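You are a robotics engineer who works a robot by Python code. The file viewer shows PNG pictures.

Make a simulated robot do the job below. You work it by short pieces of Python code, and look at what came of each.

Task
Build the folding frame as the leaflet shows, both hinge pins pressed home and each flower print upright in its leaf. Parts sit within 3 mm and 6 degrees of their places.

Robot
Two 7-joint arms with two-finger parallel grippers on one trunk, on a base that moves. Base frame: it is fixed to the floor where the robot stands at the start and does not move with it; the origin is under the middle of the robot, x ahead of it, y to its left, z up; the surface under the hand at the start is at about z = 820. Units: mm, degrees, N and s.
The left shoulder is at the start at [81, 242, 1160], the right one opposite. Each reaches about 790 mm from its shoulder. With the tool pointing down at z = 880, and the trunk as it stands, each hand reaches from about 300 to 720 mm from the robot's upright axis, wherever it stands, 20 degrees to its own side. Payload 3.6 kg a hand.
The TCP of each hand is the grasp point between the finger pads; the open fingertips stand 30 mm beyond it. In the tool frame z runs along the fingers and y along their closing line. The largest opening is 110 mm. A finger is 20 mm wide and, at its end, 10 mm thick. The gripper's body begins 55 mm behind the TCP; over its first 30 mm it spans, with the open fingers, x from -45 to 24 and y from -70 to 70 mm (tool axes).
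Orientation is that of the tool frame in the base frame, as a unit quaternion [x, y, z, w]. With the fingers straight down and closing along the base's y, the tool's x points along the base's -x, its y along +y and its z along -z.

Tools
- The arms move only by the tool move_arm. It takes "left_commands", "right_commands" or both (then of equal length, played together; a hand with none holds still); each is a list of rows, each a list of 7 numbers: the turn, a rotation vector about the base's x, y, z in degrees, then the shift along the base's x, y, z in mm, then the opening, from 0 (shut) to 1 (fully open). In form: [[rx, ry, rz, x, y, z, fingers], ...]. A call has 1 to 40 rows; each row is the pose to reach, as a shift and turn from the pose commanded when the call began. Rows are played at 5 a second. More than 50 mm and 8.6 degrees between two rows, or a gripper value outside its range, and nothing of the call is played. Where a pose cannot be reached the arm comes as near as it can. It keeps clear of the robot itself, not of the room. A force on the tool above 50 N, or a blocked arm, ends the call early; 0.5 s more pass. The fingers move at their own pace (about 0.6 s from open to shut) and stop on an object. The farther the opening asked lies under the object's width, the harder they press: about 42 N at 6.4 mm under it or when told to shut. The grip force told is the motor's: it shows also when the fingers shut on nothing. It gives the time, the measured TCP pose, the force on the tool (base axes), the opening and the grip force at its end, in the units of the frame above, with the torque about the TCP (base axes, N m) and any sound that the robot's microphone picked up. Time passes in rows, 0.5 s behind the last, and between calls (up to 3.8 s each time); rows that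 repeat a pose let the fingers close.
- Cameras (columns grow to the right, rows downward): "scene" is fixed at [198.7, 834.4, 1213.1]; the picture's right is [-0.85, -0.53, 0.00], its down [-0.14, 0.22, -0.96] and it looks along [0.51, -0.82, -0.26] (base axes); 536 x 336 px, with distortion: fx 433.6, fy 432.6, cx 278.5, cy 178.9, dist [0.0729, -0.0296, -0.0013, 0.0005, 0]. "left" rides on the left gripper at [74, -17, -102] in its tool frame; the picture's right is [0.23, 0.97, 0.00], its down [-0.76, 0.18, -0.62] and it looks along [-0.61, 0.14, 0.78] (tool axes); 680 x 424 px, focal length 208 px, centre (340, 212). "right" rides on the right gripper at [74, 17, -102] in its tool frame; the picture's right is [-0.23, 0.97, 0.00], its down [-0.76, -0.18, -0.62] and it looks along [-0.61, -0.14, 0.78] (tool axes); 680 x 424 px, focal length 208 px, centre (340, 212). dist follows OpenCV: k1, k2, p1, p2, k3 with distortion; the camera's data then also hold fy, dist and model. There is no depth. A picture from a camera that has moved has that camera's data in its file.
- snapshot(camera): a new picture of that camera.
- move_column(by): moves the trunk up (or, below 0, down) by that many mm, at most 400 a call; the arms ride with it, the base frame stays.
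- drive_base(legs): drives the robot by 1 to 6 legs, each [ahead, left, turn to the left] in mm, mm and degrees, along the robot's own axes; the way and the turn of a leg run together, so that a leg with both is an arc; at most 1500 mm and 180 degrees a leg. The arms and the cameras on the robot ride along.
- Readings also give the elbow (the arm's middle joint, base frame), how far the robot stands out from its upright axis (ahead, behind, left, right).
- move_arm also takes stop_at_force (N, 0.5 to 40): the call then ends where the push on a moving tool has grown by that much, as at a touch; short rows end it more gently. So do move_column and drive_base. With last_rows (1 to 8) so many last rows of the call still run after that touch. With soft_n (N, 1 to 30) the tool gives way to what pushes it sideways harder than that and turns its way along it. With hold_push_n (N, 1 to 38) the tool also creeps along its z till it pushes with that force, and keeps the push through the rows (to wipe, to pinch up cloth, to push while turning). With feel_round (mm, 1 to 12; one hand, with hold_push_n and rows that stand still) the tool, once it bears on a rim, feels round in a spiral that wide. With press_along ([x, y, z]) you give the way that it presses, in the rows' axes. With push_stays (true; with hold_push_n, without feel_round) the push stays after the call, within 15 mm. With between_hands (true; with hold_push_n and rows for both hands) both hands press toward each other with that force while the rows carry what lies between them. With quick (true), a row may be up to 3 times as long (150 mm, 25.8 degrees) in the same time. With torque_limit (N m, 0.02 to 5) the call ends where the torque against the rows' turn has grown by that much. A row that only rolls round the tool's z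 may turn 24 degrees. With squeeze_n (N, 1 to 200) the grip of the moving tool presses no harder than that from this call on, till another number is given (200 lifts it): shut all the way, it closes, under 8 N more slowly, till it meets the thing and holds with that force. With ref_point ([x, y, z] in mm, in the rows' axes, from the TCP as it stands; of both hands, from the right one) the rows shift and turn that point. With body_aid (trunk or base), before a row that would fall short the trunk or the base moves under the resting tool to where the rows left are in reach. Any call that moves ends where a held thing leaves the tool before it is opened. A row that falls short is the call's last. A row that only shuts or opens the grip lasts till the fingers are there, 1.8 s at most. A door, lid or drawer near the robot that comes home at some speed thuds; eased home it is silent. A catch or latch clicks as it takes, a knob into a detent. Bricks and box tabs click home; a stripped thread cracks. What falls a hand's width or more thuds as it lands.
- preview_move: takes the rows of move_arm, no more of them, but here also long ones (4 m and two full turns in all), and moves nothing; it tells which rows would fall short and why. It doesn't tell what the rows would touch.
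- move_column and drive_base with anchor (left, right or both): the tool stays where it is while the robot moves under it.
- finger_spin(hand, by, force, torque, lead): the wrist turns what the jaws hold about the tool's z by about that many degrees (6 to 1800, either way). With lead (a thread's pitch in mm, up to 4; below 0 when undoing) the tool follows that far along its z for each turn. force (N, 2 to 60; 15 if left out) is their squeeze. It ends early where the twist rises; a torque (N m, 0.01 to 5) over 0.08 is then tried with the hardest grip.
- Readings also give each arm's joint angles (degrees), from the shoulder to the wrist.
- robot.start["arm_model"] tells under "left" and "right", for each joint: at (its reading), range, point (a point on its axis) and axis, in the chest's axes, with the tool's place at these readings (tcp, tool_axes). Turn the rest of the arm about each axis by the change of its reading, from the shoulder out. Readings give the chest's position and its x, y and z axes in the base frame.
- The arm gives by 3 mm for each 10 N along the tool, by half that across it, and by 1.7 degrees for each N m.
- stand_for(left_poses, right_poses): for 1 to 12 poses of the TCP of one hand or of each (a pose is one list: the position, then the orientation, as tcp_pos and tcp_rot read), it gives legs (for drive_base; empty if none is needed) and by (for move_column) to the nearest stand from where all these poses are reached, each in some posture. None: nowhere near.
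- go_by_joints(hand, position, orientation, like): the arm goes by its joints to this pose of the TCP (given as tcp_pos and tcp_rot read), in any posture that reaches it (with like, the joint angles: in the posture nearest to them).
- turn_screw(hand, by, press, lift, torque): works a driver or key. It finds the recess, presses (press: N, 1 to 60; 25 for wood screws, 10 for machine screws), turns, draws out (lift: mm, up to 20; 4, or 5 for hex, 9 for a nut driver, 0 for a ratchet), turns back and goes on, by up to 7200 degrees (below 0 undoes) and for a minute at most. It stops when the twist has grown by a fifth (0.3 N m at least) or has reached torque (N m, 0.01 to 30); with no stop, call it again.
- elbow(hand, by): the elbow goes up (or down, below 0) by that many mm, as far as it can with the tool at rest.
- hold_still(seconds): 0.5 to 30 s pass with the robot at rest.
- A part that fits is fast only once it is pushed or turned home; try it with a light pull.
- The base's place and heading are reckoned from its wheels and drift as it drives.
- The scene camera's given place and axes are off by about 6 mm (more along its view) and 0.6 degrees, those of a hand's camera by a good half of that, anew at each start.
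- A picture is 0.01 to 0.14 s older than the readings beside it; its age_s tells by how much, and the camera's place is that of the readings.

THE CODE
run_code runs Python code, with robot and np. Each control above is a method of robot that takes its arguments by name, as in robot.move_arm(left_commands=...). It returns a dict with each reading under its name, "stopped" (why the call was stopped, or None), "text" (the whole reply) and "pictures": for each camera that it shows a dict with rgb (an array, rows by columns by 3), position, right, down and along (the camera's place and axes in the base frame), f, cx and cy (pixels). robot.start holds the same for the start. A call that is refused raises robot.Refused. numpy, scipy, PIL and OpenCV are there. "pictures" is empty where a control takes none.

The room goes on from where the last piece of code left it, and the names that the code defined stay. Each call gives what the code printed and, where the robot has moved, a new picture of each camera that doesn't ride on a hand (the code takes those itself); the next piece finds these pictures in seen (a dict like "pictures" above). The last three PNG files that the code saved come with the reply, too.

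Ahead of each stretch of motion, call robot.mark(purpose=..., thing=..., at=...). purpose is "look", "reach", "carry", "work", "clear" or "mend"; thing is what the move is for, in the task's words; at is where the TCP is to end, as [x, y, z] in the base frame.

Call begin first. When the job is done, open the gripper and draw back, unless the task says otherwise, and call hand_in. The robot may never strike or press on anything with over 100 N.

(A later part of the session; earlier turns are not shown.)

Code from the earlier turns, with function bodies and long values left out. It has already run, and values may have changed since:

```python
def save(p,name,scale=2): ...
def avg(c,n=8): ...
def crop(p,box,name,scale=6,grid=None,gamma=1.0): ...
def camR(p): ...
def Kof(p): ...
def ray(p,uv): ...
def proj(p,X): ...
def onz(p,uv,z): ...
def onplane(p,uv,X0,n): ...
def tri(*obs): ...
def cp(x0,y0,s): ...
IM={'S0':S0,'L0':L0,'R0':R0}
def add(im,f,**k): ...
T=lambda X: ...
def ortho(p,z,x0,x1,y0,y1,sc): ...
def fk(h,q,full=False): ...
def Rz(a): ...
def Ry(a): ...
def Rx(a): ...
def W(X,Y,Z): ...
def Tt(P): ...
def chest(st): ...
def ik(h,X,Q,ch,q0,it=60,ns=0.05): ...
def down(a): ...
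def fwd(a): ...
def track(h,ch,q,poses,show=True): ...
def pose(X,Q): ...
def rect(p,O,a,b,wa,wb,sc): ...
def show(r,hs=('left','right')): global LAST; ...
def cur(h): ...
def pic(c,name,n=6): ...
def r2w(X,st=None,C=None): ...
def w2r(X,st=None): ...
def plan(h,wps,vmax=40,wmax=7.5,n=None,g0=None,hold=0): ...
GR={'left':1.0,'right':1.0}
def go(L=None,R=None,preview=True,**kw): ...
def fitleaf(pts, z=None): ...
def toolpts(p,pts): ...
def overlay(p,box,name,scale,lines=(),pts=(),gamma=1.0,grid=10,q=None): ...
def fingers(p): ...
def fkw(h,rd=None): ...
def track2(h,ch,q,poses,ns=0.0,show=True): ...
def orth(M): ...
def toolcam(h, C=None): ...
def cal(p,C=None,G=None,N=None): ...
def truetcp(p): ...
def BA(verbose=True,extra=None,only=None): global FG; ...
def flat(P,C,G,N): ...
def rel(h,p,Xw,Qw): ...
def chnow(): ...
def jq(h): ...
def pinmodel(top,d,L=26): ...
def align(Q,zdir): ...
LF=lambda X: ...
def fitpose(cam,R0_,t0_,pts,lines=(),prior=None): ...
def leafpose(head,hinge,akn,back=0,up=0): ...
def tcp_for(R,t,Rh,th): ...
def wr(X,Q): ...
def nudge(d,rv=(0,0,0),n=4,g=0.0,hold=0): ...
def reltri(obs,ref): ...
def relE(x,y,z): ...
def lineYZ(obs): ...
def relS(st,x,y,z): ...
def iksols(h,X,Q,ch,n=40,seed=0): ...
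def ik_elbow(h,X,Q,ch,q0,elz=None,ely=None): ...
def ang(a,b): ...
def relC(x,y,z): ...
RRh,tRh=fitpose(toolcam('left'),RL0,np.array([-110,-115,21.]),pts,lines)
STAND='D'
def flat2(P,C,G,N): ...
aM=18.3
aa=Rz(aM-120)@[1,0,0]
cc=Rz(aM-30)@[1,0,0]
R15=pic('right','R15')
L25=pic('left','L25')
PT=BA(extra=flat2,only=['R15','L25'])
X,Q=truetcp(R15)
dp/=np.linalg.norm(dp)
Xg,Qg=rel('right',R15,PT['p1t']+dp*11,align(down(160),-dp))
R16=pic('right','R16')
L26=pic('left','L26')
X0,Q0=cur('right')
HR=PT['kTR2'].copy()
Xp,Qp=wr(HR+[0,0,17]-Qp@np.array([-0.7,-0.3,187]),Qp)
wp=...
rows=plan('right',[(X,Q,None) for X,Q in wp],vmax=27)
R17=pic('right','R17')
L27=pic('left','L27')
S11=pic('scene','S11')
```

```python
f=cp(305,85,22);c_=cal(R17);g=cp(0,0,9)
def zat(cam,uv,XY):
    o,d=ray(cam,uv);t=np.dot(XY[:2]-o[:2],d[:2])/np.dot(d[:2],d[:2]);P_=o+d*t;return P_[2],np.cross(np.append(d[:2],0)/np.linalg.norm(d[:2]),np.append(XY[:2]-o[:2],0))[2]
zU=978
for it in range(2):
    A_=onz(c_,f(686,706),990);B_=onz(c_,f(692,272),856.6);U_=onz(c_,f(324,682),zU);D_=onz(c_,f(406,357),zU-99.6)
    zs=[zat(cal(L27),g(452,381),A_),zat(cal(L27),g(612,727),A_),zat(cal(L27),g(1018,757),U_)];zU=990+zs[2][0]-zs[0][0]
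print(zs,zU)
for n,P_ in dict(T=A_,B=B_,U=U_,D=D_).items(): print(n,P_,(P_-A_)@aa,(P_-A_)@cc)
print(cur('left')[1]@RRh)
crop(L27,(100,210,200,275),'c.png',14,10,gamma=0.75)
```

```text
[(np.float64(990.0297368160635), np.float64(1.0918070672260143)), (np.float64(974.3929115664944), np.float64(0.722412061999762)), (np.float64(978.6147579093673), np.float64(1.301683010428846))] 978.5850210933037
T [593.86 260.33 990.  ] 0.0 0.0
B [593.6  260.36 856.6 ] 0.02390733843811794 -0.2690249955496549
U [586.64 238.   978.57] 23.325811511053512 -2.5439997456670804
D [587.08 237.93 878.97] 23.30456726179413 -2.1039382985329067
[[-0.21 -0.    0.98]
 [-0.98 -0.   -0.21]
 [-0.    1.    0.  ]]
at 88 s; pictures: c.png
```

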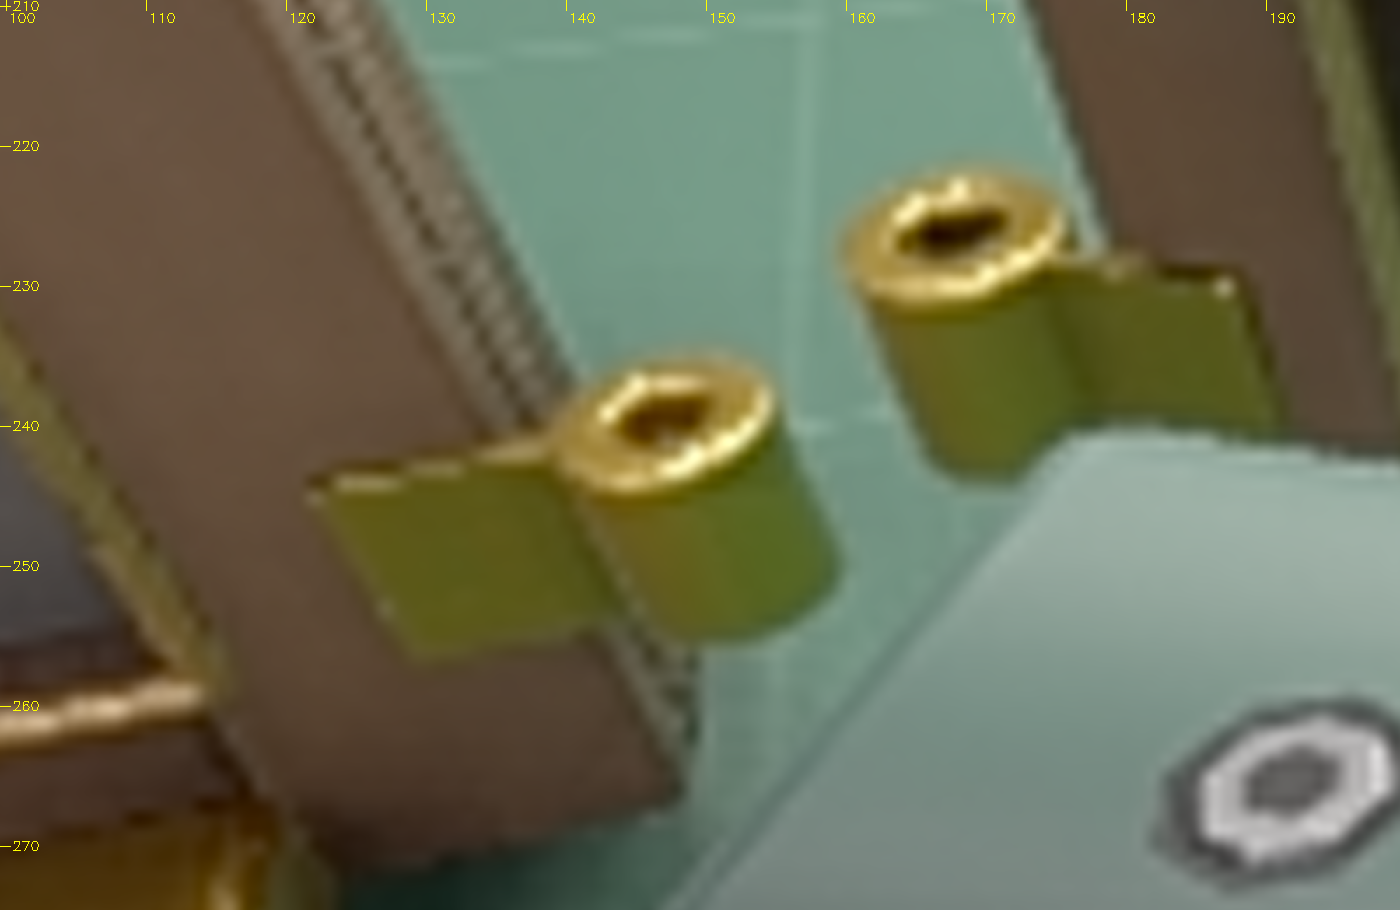

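```python
import inspect
print(aa,cc,aM,GR,STAND)
print(cur('left'),cur('right'))
pR=pic('right','R18'); pL=pic('left','L28'); pS=pic('scene','S12')
save(pR,'r.png'); save(pL,'l.png'); save(pS,'s.png')
```

```text
[-0.2  -0.98  0.  ] [ 0.98 -0.2   0.  ] 18.3 {'left': 0.0, 'right': 0.0} D
(array([541.6, 121.6, 936.3]), array([[-0.01, -0.2 ,  0.98],
       [-0.  , -0.98, -0.2 ],
       [ 1.  , -0.01,  0.01]])) (array([ 593.2,  260.7, 1192.9]), array([[-0.99,  0.15,  0.  ],
       [ 0.15,  0.99,  0.  ],
       [-0.  ,  0.  , -1.  ]]))
at 88 s; pictures: r.png, l.png, s.png
```

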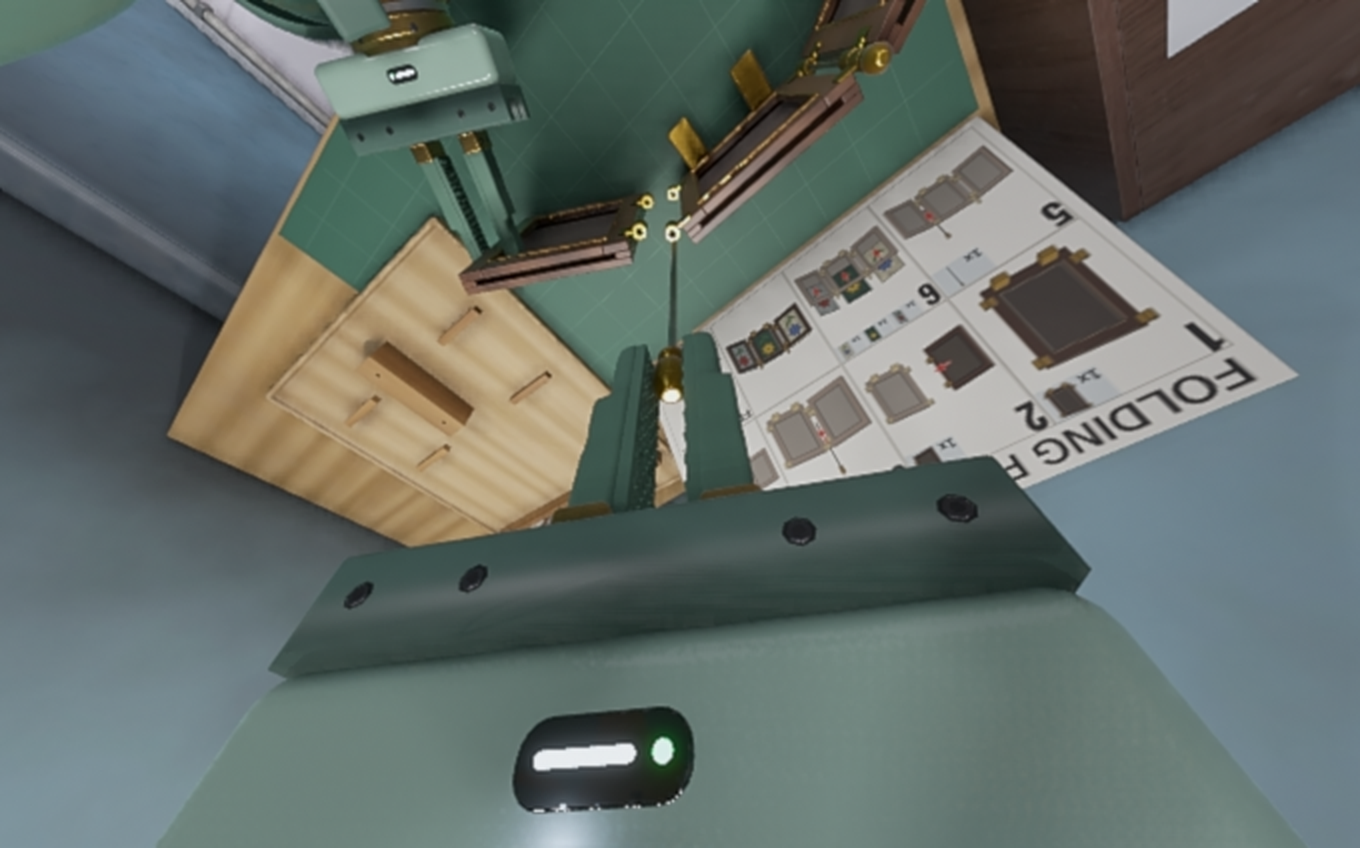

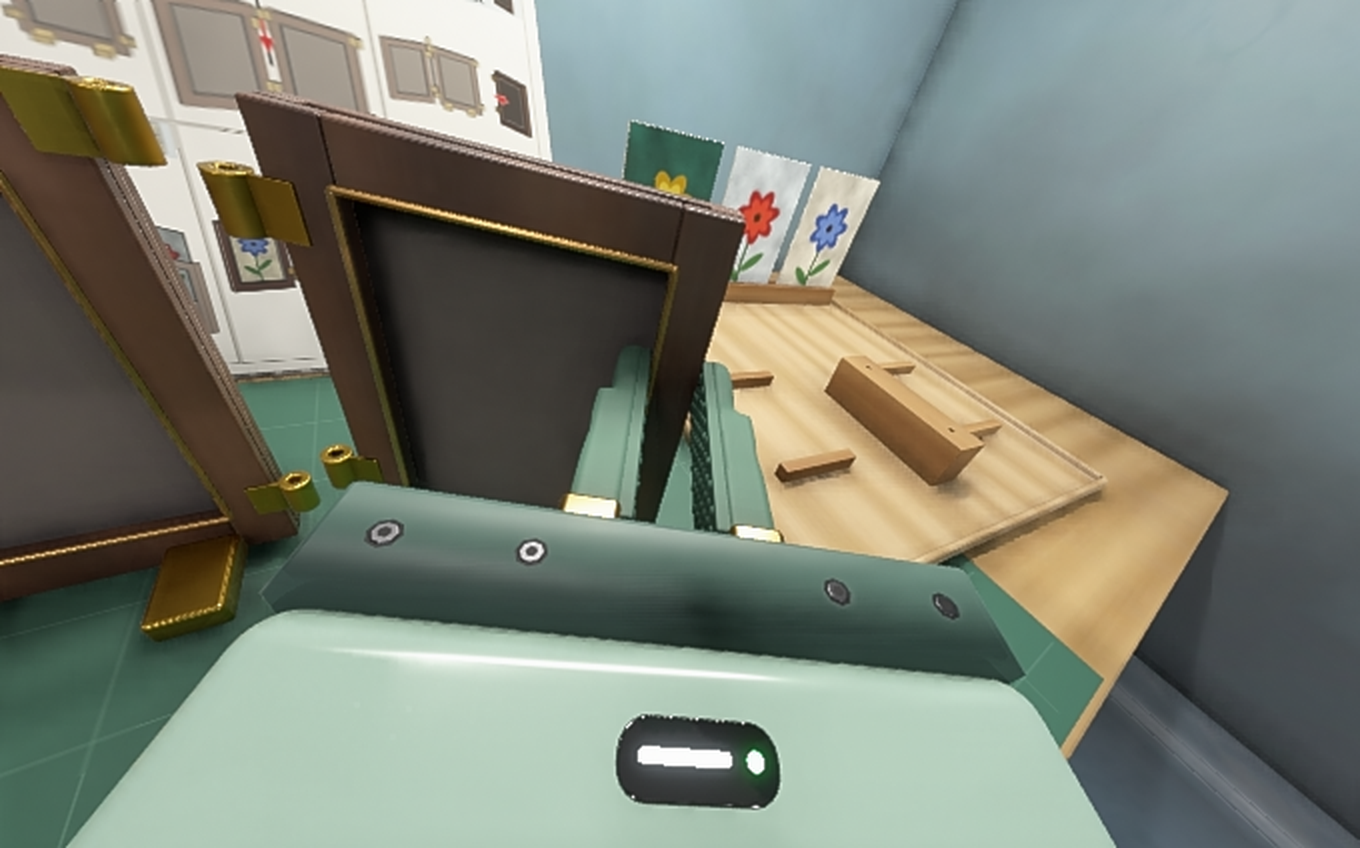

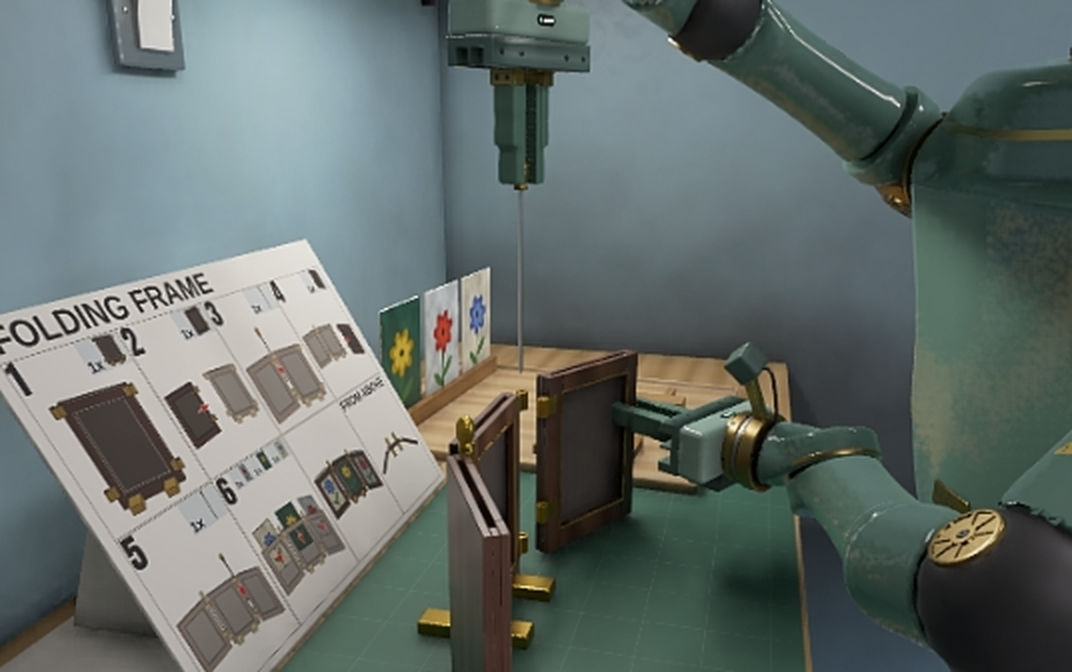

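```python
X0=cur('left')[0]
dtot=-23.3*aa+2.2*cc+np.array([0,0,-5.2])
robot.mark(purpose='carry',thing='right leaf',at=[float(v) for v in X0+dtot])
r=go(L=nudge(-9.5*aa+2.2*cc+np.array([0,0,-5.0]),rv=tuple(-0.3*aa),n=3),preview=False,stop_at_force=4)
show(r)
pR=pic('right','R19'); pL=pic('left','L29')
crop(pR,(300,80,360,135),'r.png',scale=16,grid=5)
crop(pL,(20,20,200,140),'l.png',scale=7,grid=10)
crop(pL,(110,200,210,280),'l2.png',scale=10,grid=10)
```

```text
t 89.1 stopped None base [155.6, -70.6, 36.5]
left [546.7, 129.6, 930.9] [0.7, -0.074, 0.707, 0.072] F [-0.5, 0.1, -0.6] T [-0.07, 0.03, -0.03] w 17.4 g 42.0 q [65.3, 25.9, -102.3, 117.1, -32.5, -58.4, -63.7]
  | left joints allow a turn about the tool's z of: [160.0, -300.0]
t 89.1 stopped None base [155.6, -70.6, 36.5]
left [546.7, 129.6, 930.9] [0.7, -0.074, 0.707, 0.072] F [-0.5, 0.1, -0.6] T [-0.07, 0.03, -0.03] w 17.4 g 42.0 q [65.3, 25.9, -102.3, 117.1, -32.5, -58.4, -63.7]
right [592.7, 260.8, 1193.3] [0.074, 0.997, 0.002, 0.002] F [-0.7, -0.1, -0.4] T [0.03, 0.01, 0.02] w 11.4 g 41.6 q [130.9, -2.6, -102.0, 49.2, -102.2, 125.2, -127.5]
  | left joints allow a turn about the tool's z of: [160.0, -300.0]
at 89 s; pictures: scene, r.png, l.png, l2.png
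```

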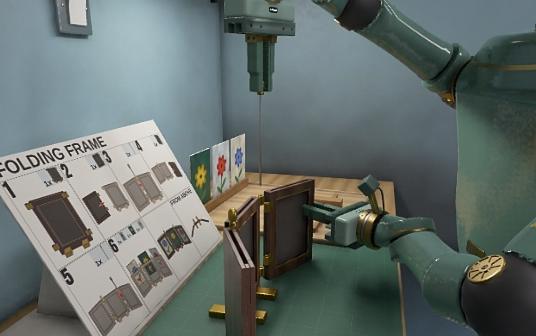

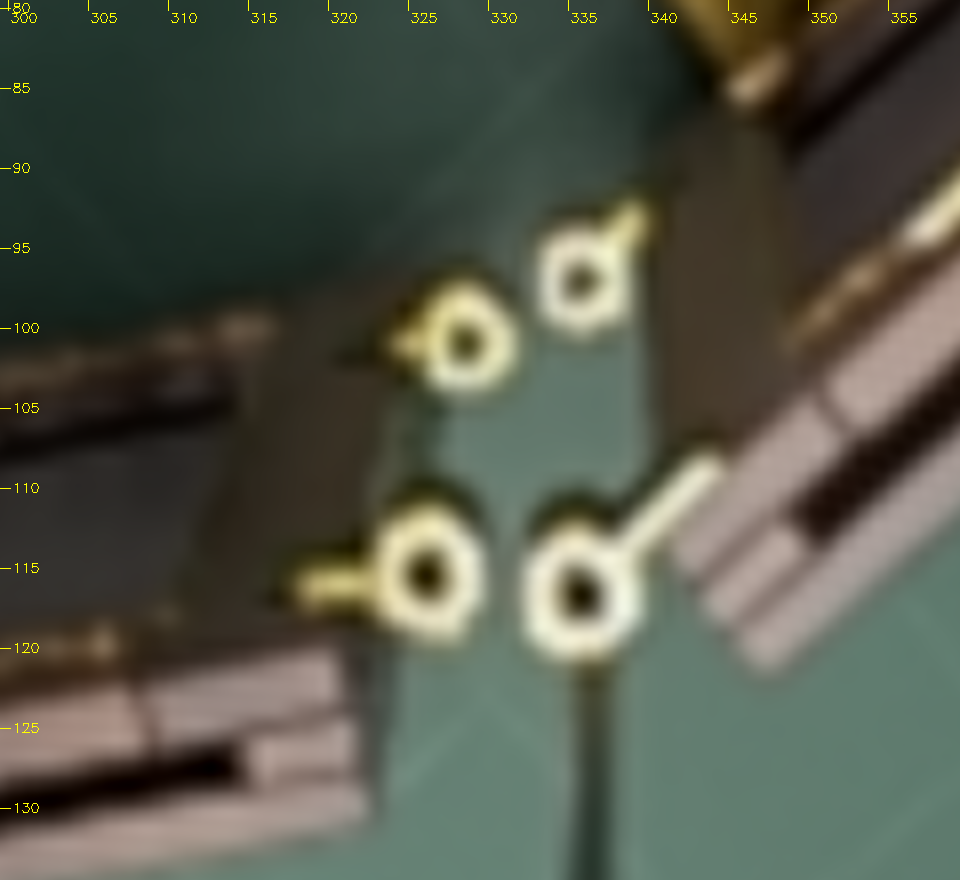

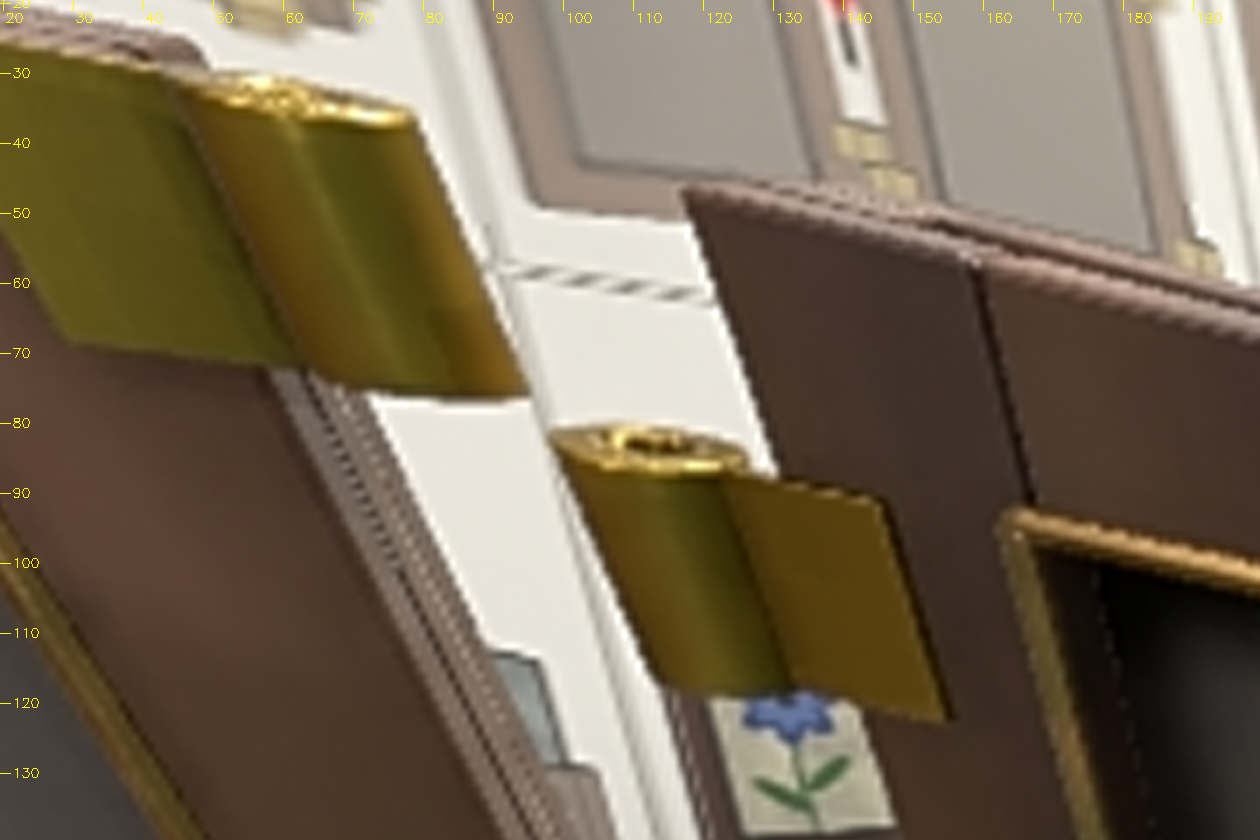

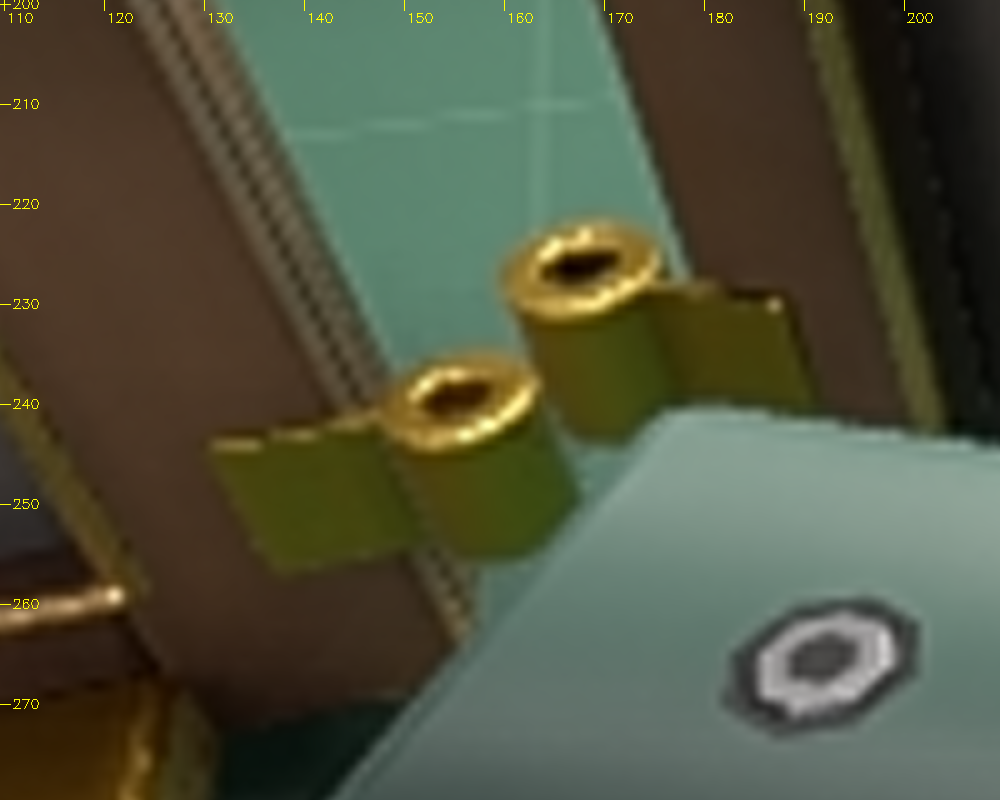

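```python
cR=cp(300,80,16); cL=cp(20,20,7); cL2=cp(110,200,10)
qR=cal(IM['R19']); qL=cal(IM['L29'])
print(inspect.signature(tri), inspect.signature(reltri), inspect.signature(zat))
top=onz(qR,cR(580,596),990.0)
for nm,uv,zs in [('wU',cR(428,575),(973.2,974.2)),('mB',cR(580,281),(845,850,855)),('wL',cR(465,341),(862,867,872))]:
    for z in zs:
        P=onz(qR,uv,z); print(nm,z,((P-top)@aa).round(2),((P-top)@cc).round(2))
print('top',top, PT['kTR2'])
for nm,u1,u2 in [('top',cR(580,596),cL(290,100)),('wU',cR(428,575),cL(650,447)),('mB',cR(580,281),cL2(459,398)),('wL',cR(465,341),cL2(581,267))]:
    try:
        print(nm,tri([(qR,u1),(qL,u2)]))
    except Exception as e: print(nm,e)
```

```text
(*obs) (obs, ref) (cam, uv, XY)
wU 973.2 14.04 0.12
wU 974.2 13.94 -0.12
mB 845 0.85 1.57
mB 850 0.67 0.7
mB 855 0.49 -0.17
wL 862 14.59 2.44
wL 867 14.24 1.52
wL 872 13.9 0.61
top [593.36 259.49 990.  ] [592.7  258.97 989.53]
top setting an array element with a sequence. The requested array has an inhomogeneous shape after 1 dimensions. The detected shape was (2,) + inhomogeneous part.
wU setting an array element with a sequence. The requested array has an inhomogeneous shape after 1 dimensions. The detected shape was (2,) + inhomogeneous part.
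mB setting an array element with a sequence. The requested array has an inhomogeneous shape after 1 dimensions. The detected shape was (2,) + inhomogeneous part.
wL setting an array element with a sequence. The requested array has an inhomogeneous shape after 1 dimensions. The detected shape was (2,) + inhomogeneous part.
at 89 s; pictures: none, as the robot has not moved
```

```python
res={}
for nm,u1,u2 in [('top',cR(580,596),cL(290,100)),('wU',cR(428,575),cL(650,447)),('mB',cR(580,281),cL2(459,398)),('wL',cR(465,341),cL2(581,267))]:
    o=tri((qR,u1),(qL,u2)); res[nm]=o; print(nm,o)
P0=res['top'][0] if isinstance(res['top'],tuple) else res['top']
for nm in res:
    P=res[nm][0] if isinstance(res[nm],tuple) else res[nm]
    print(nm,((P-P0)@aa).round(2),((P-P0)@cc).round(2),(P-P0)[2].round(2))
# bottom front rim of the top knuckle, and top front rim of the wing knuckle
cpos=qL['position']
for nm,uv,XY in [('topbottom',cL(430,398),P0[:2]),('wU front',cL(655,473),res['wU'][0][:2] if isinstance(res['wU'],tuple) else res['wU'][:2]),('mB front',cL2(455,447),res['mB'][0][:2] if isinstance(res['mB'],tuple) else res['mB'][:2]),('wL bottom',cL2(600,444),res['wL'][0][:2] if isinstance(res['wL'],tuple) else res['wL'][:2])]:
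    d=np.array(cpos[:2])-XY; d/=np.linalg.norm(d)
    print(nm, zat(qL,uv,XY+5.0*d))
```

```text
top (array([593.25, 259.74, 989.47]), [array([ 0.1, -0.3]), array([ 1.2, -0. ])])
wU (array([590.47, 245.95, 973.15]), [array([ 0.1, -0.2]), array([ 0.7, -0.1])])
mB (array([592.99, 259.14, 855.17]), [array([ 0. , -0.1]), array([ 0.1, -0.1])])
wL (array([590.95, 245.9 , 872.76]), [array([ 0., -0.]), array([ 0.1, -0.1])])
top 0.0 0.0 0.0
wU 14.06 0.07 -16.32
mB 0.64 -0.14 -134.3
wL 14.02 0.56 -116.71
topbottom (np.float64(974.0412506203869), np.float64(-0.1356316977753096))
wU front (np.float64(972.6353582608405), np.float64(-0.5200153862655128))
mB front (np.float64(854.65471138719), np.float64(-1.5840966009559594))
wL bottom (np.float64(858.2303799195723), np.float64(-2.948335402934319))
at 89 s; pictures: none, as the robot has not moved
```

```python
P0=res['top'][0]
print([proj(qR,P0+np.array([0,0,h])).round(1) for h in (0,5,10,17,22,60,120,190)])
tipuv=(336.6,120.4)
for h in (14,17,20): print(h,(onz(qR,tipuv,P0[2]+h)-P0).round(2))
XL=cur('left')[0]; dL=-13.85*aa-0.3*cc+np.array([0,0,-0.3])
robot.mark(purpose='carry',thing='right leaf',at=[float(v) for v in XL+dL])
dR=np.array([0,-1.0,-11.0])
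r=go(L=nudge(dL,n=4),R=nudge(dR,n=4),preview=False,stop_at_force=3)
show(r)
pR=pic('right','R20'); pL=pic('left','L30'); pS=pic('scene','S13')
crop(pR,(300,80,360,135),'r.png',scale=16,grid=5)
crop(pL,(20,0,200,140),'l.png',scale=7,grid=10)
crop(pL,(110,200,210,280),'l2.png',scale=10,grid=10)
```

```text
[array([[335.9, 116.5]]), array([[335.9, 117.5]]), array([[335.9, 118.6]]), array([[335.9, 120.1]]), array([[335.9, 121.2]]), array([[335.8, 130.7]]), array([[335.5, 151.8]]), array([[335. , 194.4]])]
14 [ 1.49  0.41 14.  ]
17 [ 0.74  0.72 17.  ]
20 [-0.02  1.02 20.  ]
t 90.1 stopped stopped in row 3 (left hand): the force on the tool changed by as much as was asked; the commanded pose now lies on the row's line, as far along as the tool got base [155.6, -70.6, 36.5]
left [546.9, 131.8, 933.1] [0.701, -0.074, 0.705, 0.072] F [1.1, -0.1, -1.3] T [-0.06, 0.06, 0.02] w 17.4 g 41.6 q [65.5, 26.1, -102.2, 117.3, -32.0, -58.2, -64.0]
right [592.8, 260.6, 1191.3] [0.074, 0.997, 0.002, 0.002] F [-0.3, -0.4, -0.9] T [0.01, -0.02, 0.04] w 11.4 g 41.6 q [130.8, -2.6, -102.0, 49.4, -102.2, 125.0, -127.2]
  | left joints allow a turn about the tool's z of: [160.0, -300.0]
  | right joints allow a turn about the tool's z of: [320.0, -40.0]
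  | stopped in row 3 (left hand): the force on the tool changed by as much as was asked; the commanded pose now lies on the row's line, as far along as the tool got
t 90.1 stopped stopped in row 3 (left hand): the force on the tool changed by as much as was asked; the commanded pose now lies on the row's line, as far along as the tool got base [155.6, -70.6, 36.5]
left [546.9, 131.8, 933.1] [0.701, -0.074, 0.705, 0.072] F [1.1, -0.1, -1.3] T [-0.06, 0.06, 0.02] w 17.4 g 41.6 q [65.5, 26.1, -102.2, 117.3, -32.0, -58.2, -64.0]
right [592.8, 260.6, 1191.3] [0.074, 0.997, 0.002, 0.002] F [-0.3, -0.4, -0.9] T [0.01, -0.02, 0.04] w 11.4 g 41.6 q [130.8, -2.6, -102.0, 49.4, -102.2, 125.0, -127.2]
  | left joints allow a turn about the tool's z of: [160.0, -300.0]
  | right joints allow a turn about the tool's z of: [320.0, -40.0]
  | stopped in row 3 (left hand): the force on the tool changed by as much as was asked; the commanded pose now lies on the row's line, as far along as the tool got
at 90 s; pictures: scene, r.png, l.png, l2.png
```

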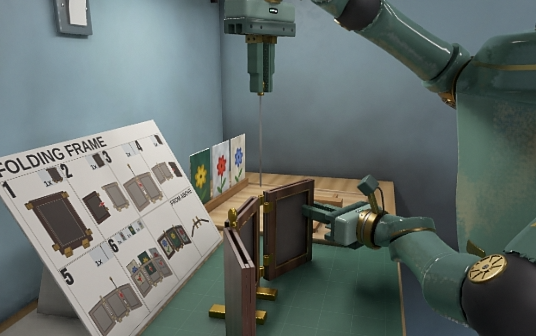

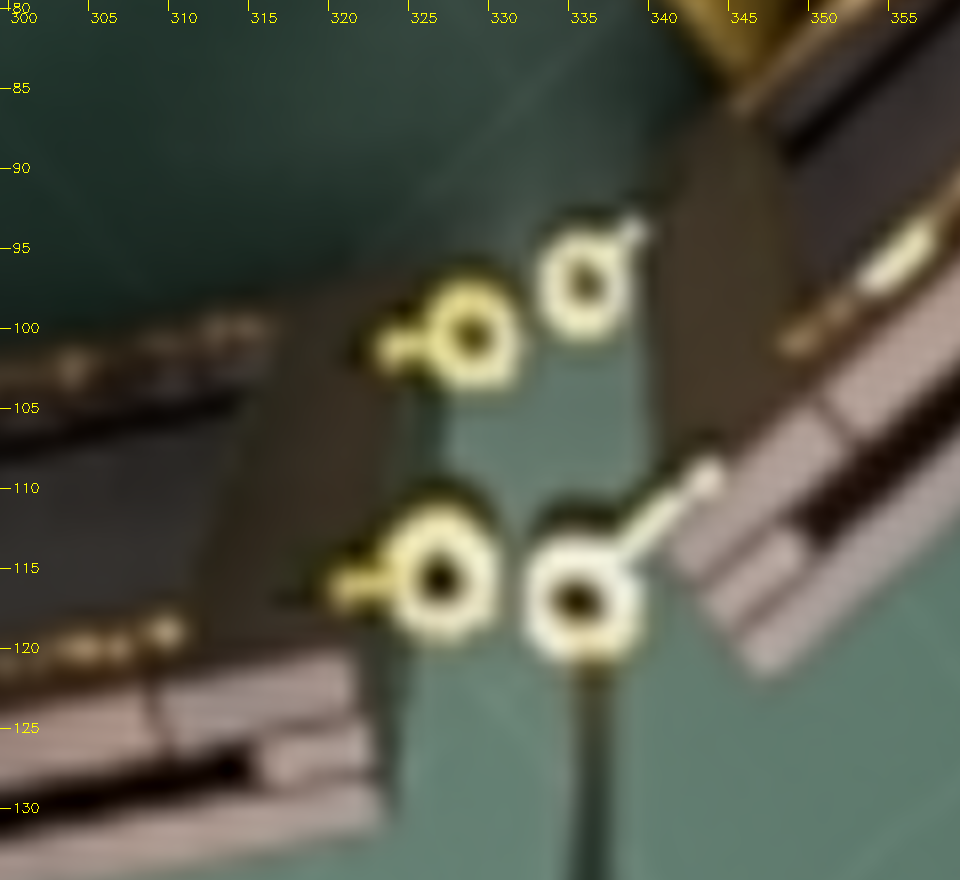

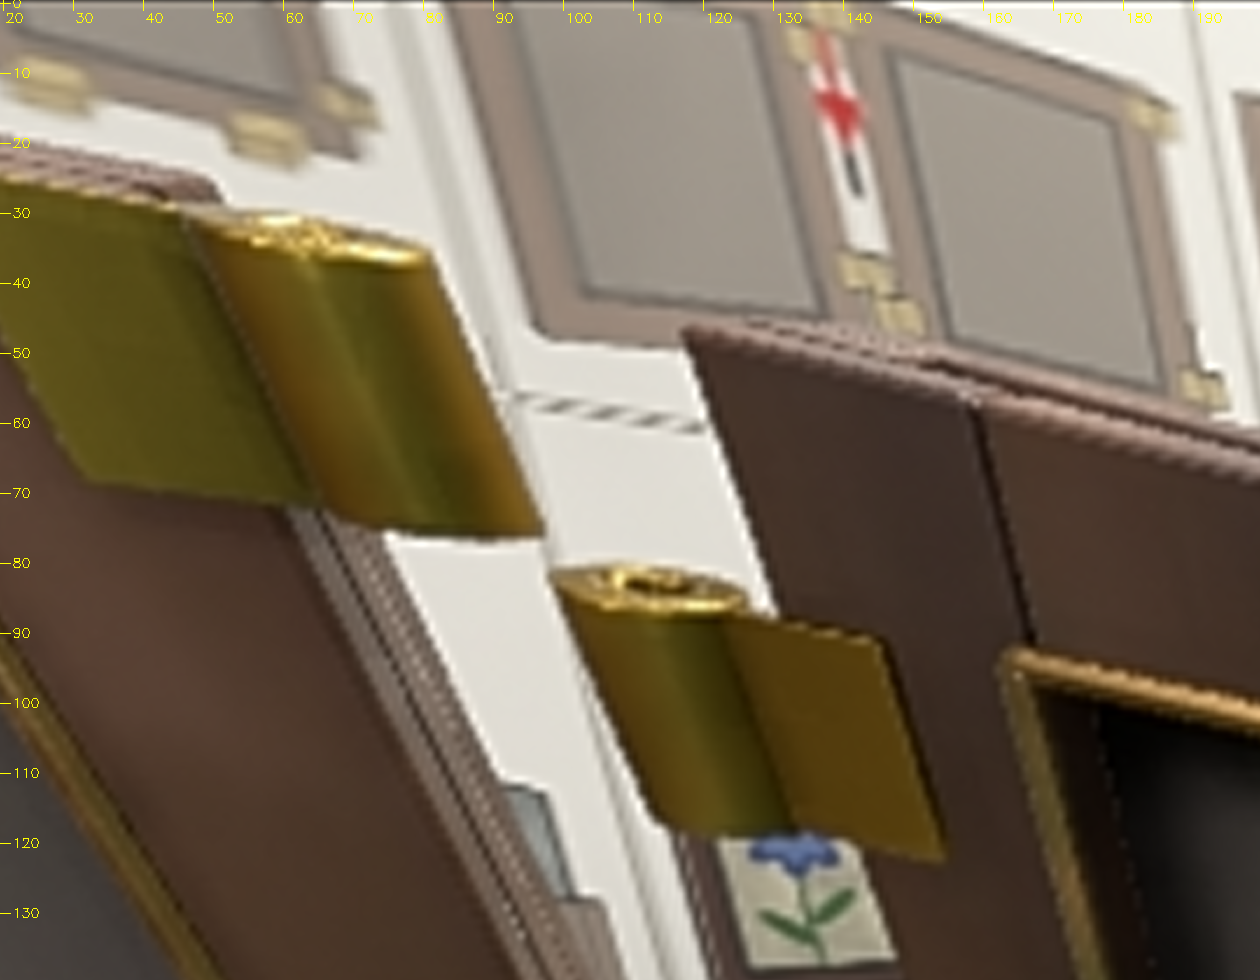

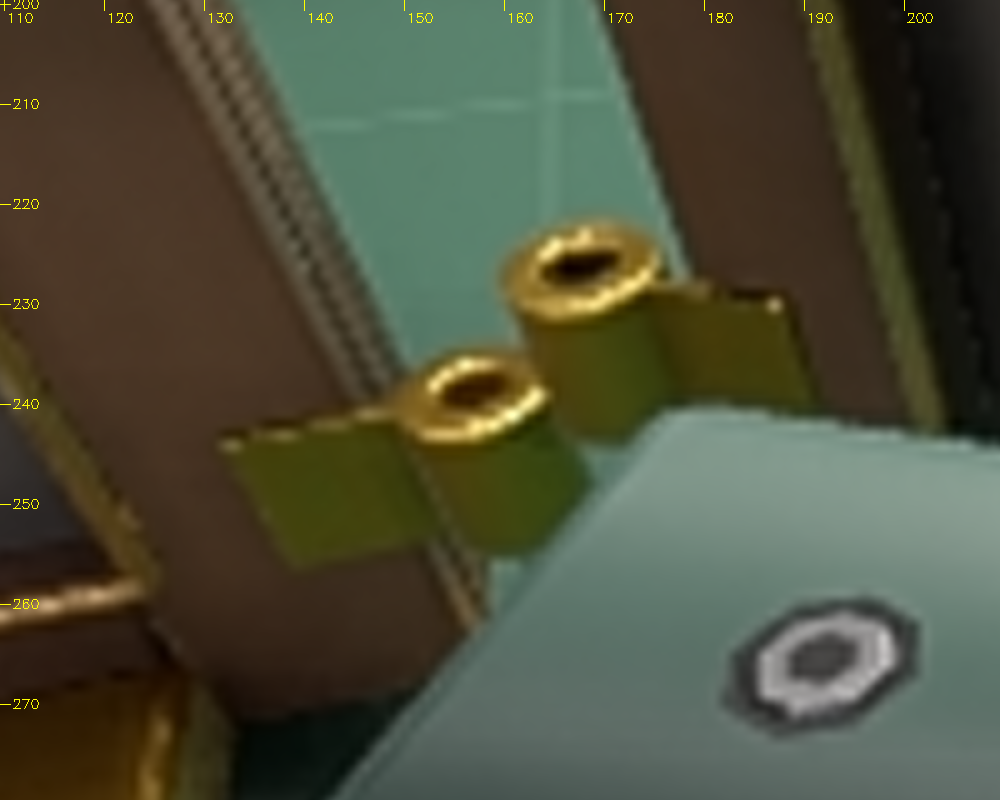

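```python
cL=cp(20,0,7)
qR=cal(IM['R20']); qL=cal(IM['L30'])
top=onz(qR,cR(578,600),989.5)
for nm,uv,z in [('wU',cR(441,578),973.0),('mB',cR(584,284),855.0),('wL',cR(473,336),872.6)]:
    P=onz(qR,uv,z); print(nm,z,((P-top)@aa).round(2),((P-top)@cc).round(2))
res={}
for nm,u1,u2 in [('top',cR(578,600),cL(306,238)),('wU',cR(441,578),cL(650,587)),('mB',cR(584,284),cL2(474,391)),('wL',cR(473,336),cL2(581,267))]:
    o=tri((qR,u1),(qL,u2)); res[nm]=o
P0=res['top'][0]
for nm in res:
    P=res[nm][0]; print(nm,((P-P0)@aa).round(2),((P-P0)@cc).round(2),(P-P0)[2].round(2))
for h in (13,15,17): print(h,(onz(qR,tipuv,P0[2]+h)-top).round(2))
```

```text
wU 973.0 12.64 0.25
mB 855.0 -0.04 0.14
wL 872.6 12.66 0.05
top 0.0 0.0 0.0
wU 12.68 0.33 -16.66
mB 0.04 0.18 -134.18
wL 12.76 0.13 -116.7
13 [ 1.23  0.91 13.05]
15 [ 0.72  1.12 15.05]
17 [ 0.21  1.33 17.05]
at 90 s; pictures: none, as the robot has not moved
```

```python
XL=cur('left')[0]; dL=-12.7*aa-0.15*cc+np.array([0,0,0.0])
robot.mark(purpose='carry',thing='right leaf',at=[float(v) for v in XL+dL])
dR=np.array([-0.3,-1.0,-9.5])
r=go(L=nudge(dL,n=5),R=nudge(dR,n=5),preview=False,stop_at_force=7)
pR=pic('right','R21'); pL=pic('left','L31'); pS=pic('scene','S14')
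crop(pR,(300,80,360,135),'r.png',scale=16,grid=5)
crop(pL,(20,0,200,140),'l.png',scale=7,grid=10)
crop(pL,(110,200,210,280),'l2.png',scale=10,grid=10)
```

```text
t 92.2 stopped None base [155.6, -70.6, 36.5]
left [548.7, 143.2, 931.3] [0.7, -0.073, 0.706, 0.073] F [-0.3, 0.3, 1.8] T [-0.08, -0.01, -0.03] w 17.4 g 41.6 q [66.1, 27.6, -102.0, 116.8, -33.6, -56.2, -62.6]
right [593.5, 259.0, 1183.4] [0.074, 0.997, 0.002, 0.002] F [-0.5, 0.3, -0.7] T [0.01, -0.01, 0.01] w 11.4 g 42.0 q [129.9, -1.4, -101.3, 52.1, -102.2, 123.4, -124.9]
  | left joints allow a turn about the tool's z of: [160.0, -310.0]
  | right joints allow a turn about the tool's z of: [320.0, -40.0]
at 92 s; pictures: scene, r.png, l.png, l2.png
```

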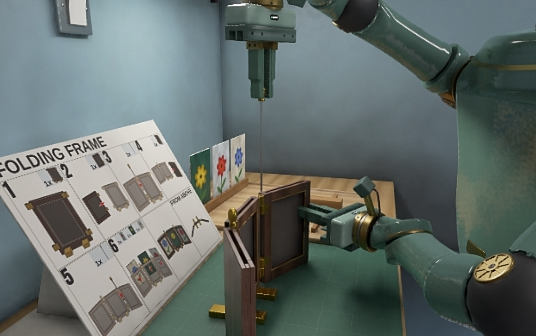

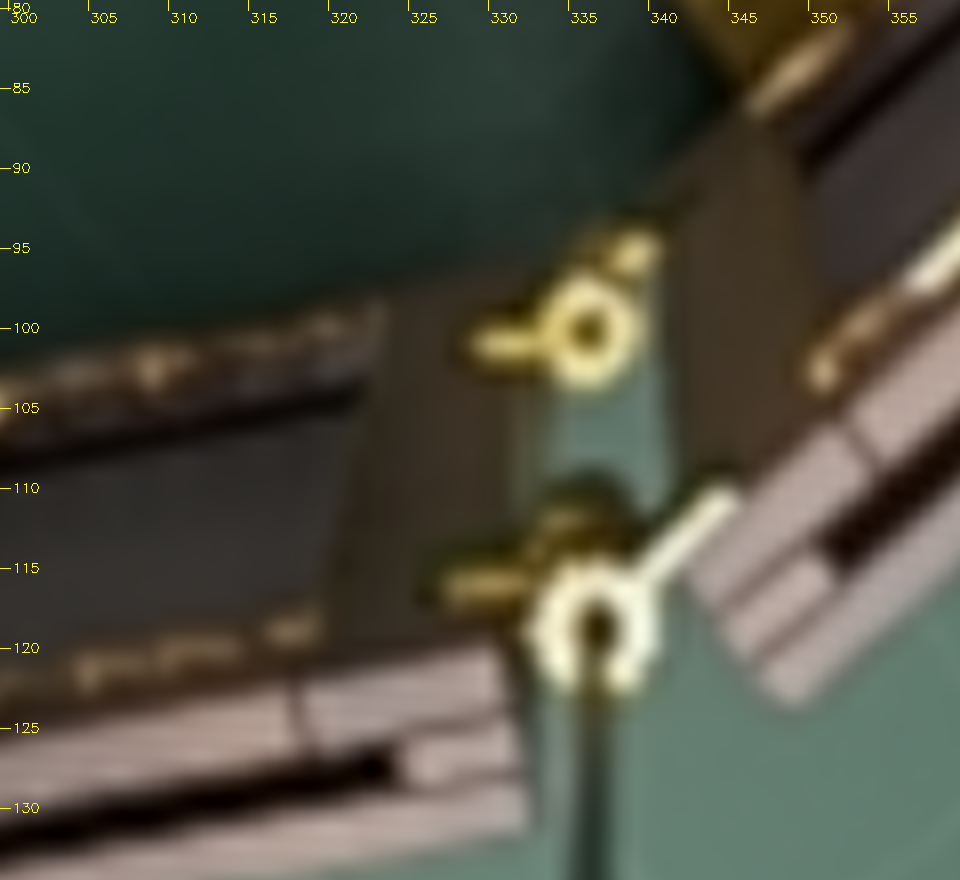

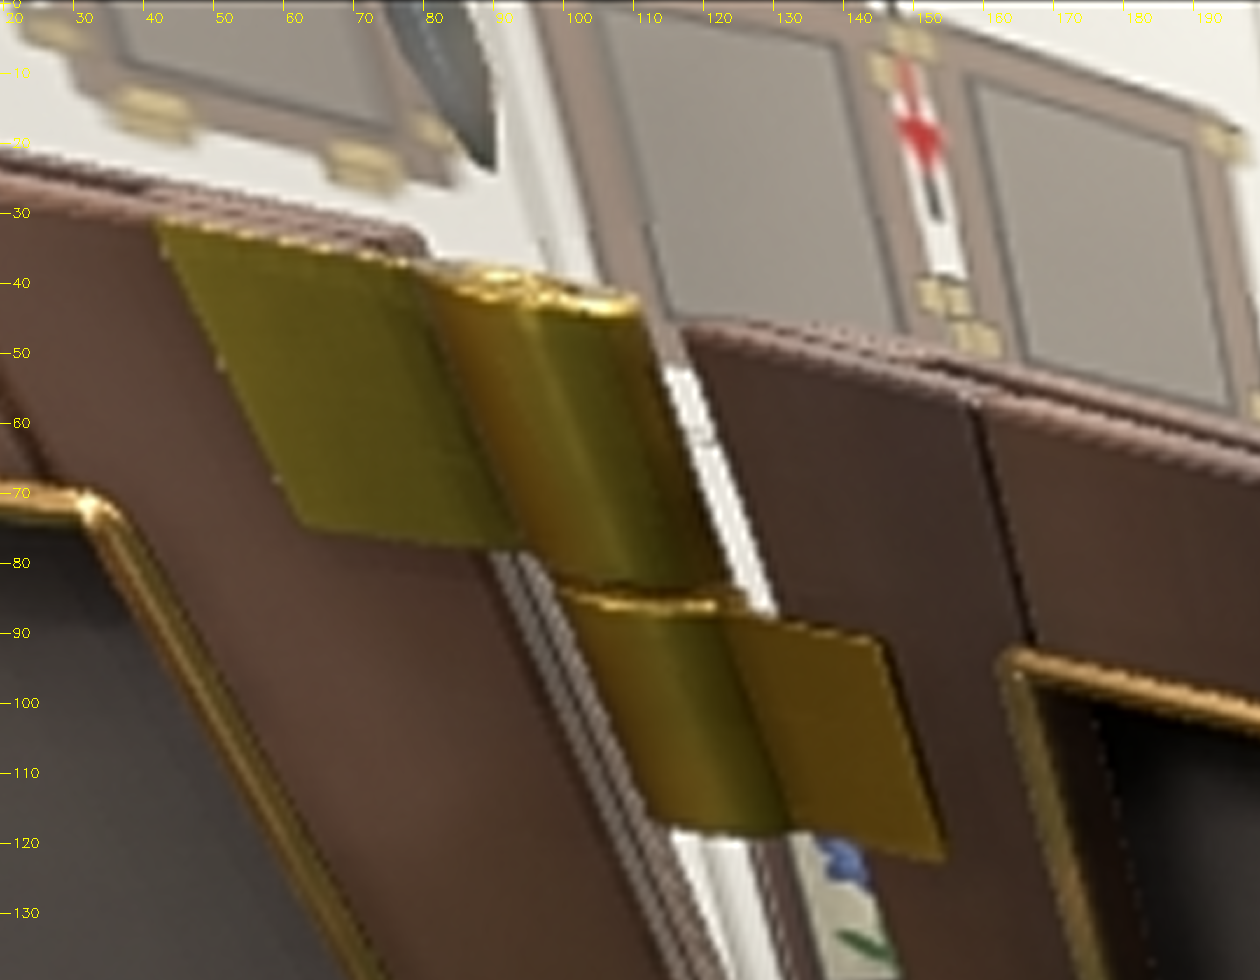

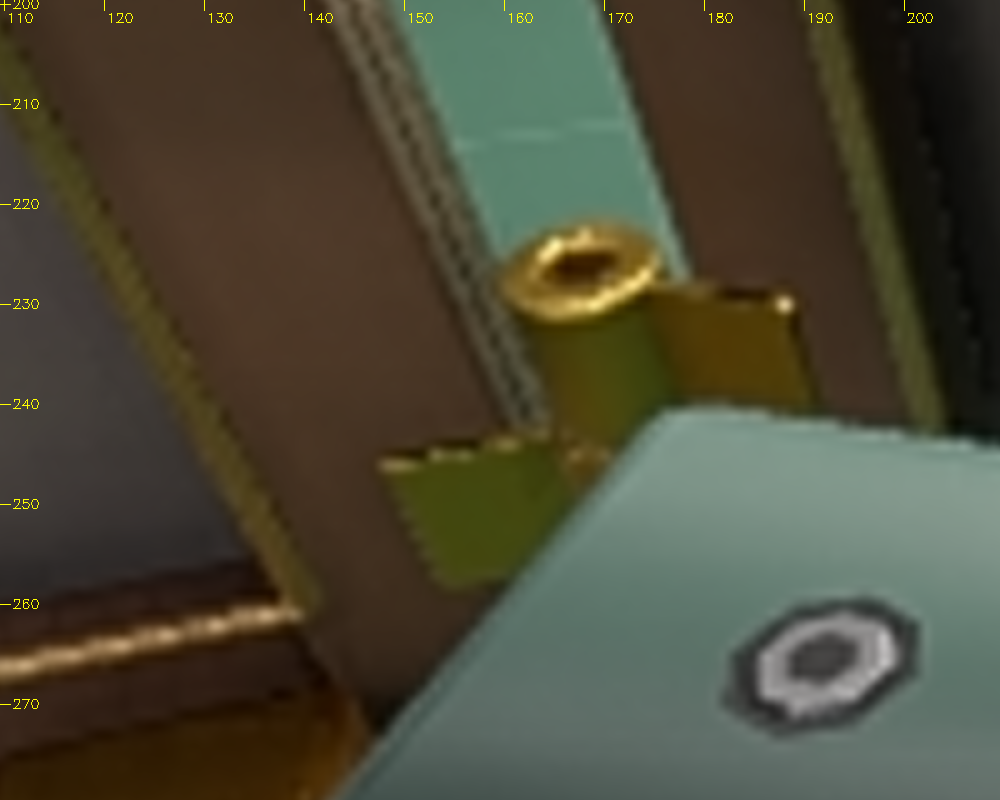

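```python
qR=cal(IM['R21']); qL=cal(IM['L31'])
res={}
for nm,u1,u2 in [('top',cR(597,630),cL(530,288)),('wL',cR(588,331),cL2(581,267)),('tip',tipuv,cL(488,170))]:
    o=tri((qR,u1),(qL,u2)); res[nm]=o; print(nm,o)
P0=res['top'][0]
for nm in res:
    P=res[nm][0]; print(nm,((P-P0)@aa).round(2),((P-P0)@cc).round(2),(P-P0).round(2))
# wing upper hole from left cam at known height
for z in (-16.3,-16.6): 
    pass
def lat(q,uv,P):
    o=np.array(q['position']); d=np.ravel(ray(q,uv)); d2=d[:2]/np.linalg.norm(d[:2]); v=P[:2]-o[:2]
    return float(d2[0]*v[1]-d2[1]*v[0]), np.degrees(np.arctan2(d2[1],d2[0]))
print(lat(qL,cL(650,587),P0),lat(qL,cL(530,288),P0),lat(qL,cL(488,170),P0),lat(qL,cL2(581,267),P0))
top=onz(qR,cR(597,630),989.5); P=onz(qR,cR(588,331),872.6); print(((P-top)@aa).round(2),((P-top)@cc).round(2))
XR,QR=truetcp(IM['R21']) if isinstance(truetcp(IM['R21']),tuple) else (truetcp(IM['R21']),None)
print(XR, XR-res['tip'][0])
crop(IM['S14'],(235,70,290,215),'s.png',scale=7,grid=10)
crop(IM['R21'],(315,105,355,205),'r.png',scale=10,grid=5)
```

```text
top (array([593.78, 260.31, 988.35]), [array([-0.1,  0.2]), array([-0.8,  0. ])])
wL (array([593.33, 259.47, 871.79]), [array([-0.1,  0.2]), array([-0.6,  0.3])])
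tip (array([593.84, 260.02, 994.28]), [array([-0.1,  0.1]), array([-0.4,  0. ])])
top 0.0 0.0 [0. 0. 0.]
wL 0.92 -0.26 [  -0.45   -0.85 -116.56]
tip 0.27 0.12 [ 0.06 -0.29  5.94]
(24.84512087971146, np.float64(21.4766611971257)) (24.84512087971146, np.float64(21.4766611971257)) (24.84512087971146, np.float64(21.4766611971257)) (24.84512087971146, np.float64(21.4766611971257))
0.86 -0.26
[ 591.08  260.19 1184.14] [ -2.75   0.17 189.86]
at 92 s; pictures: s.png, r.png
```

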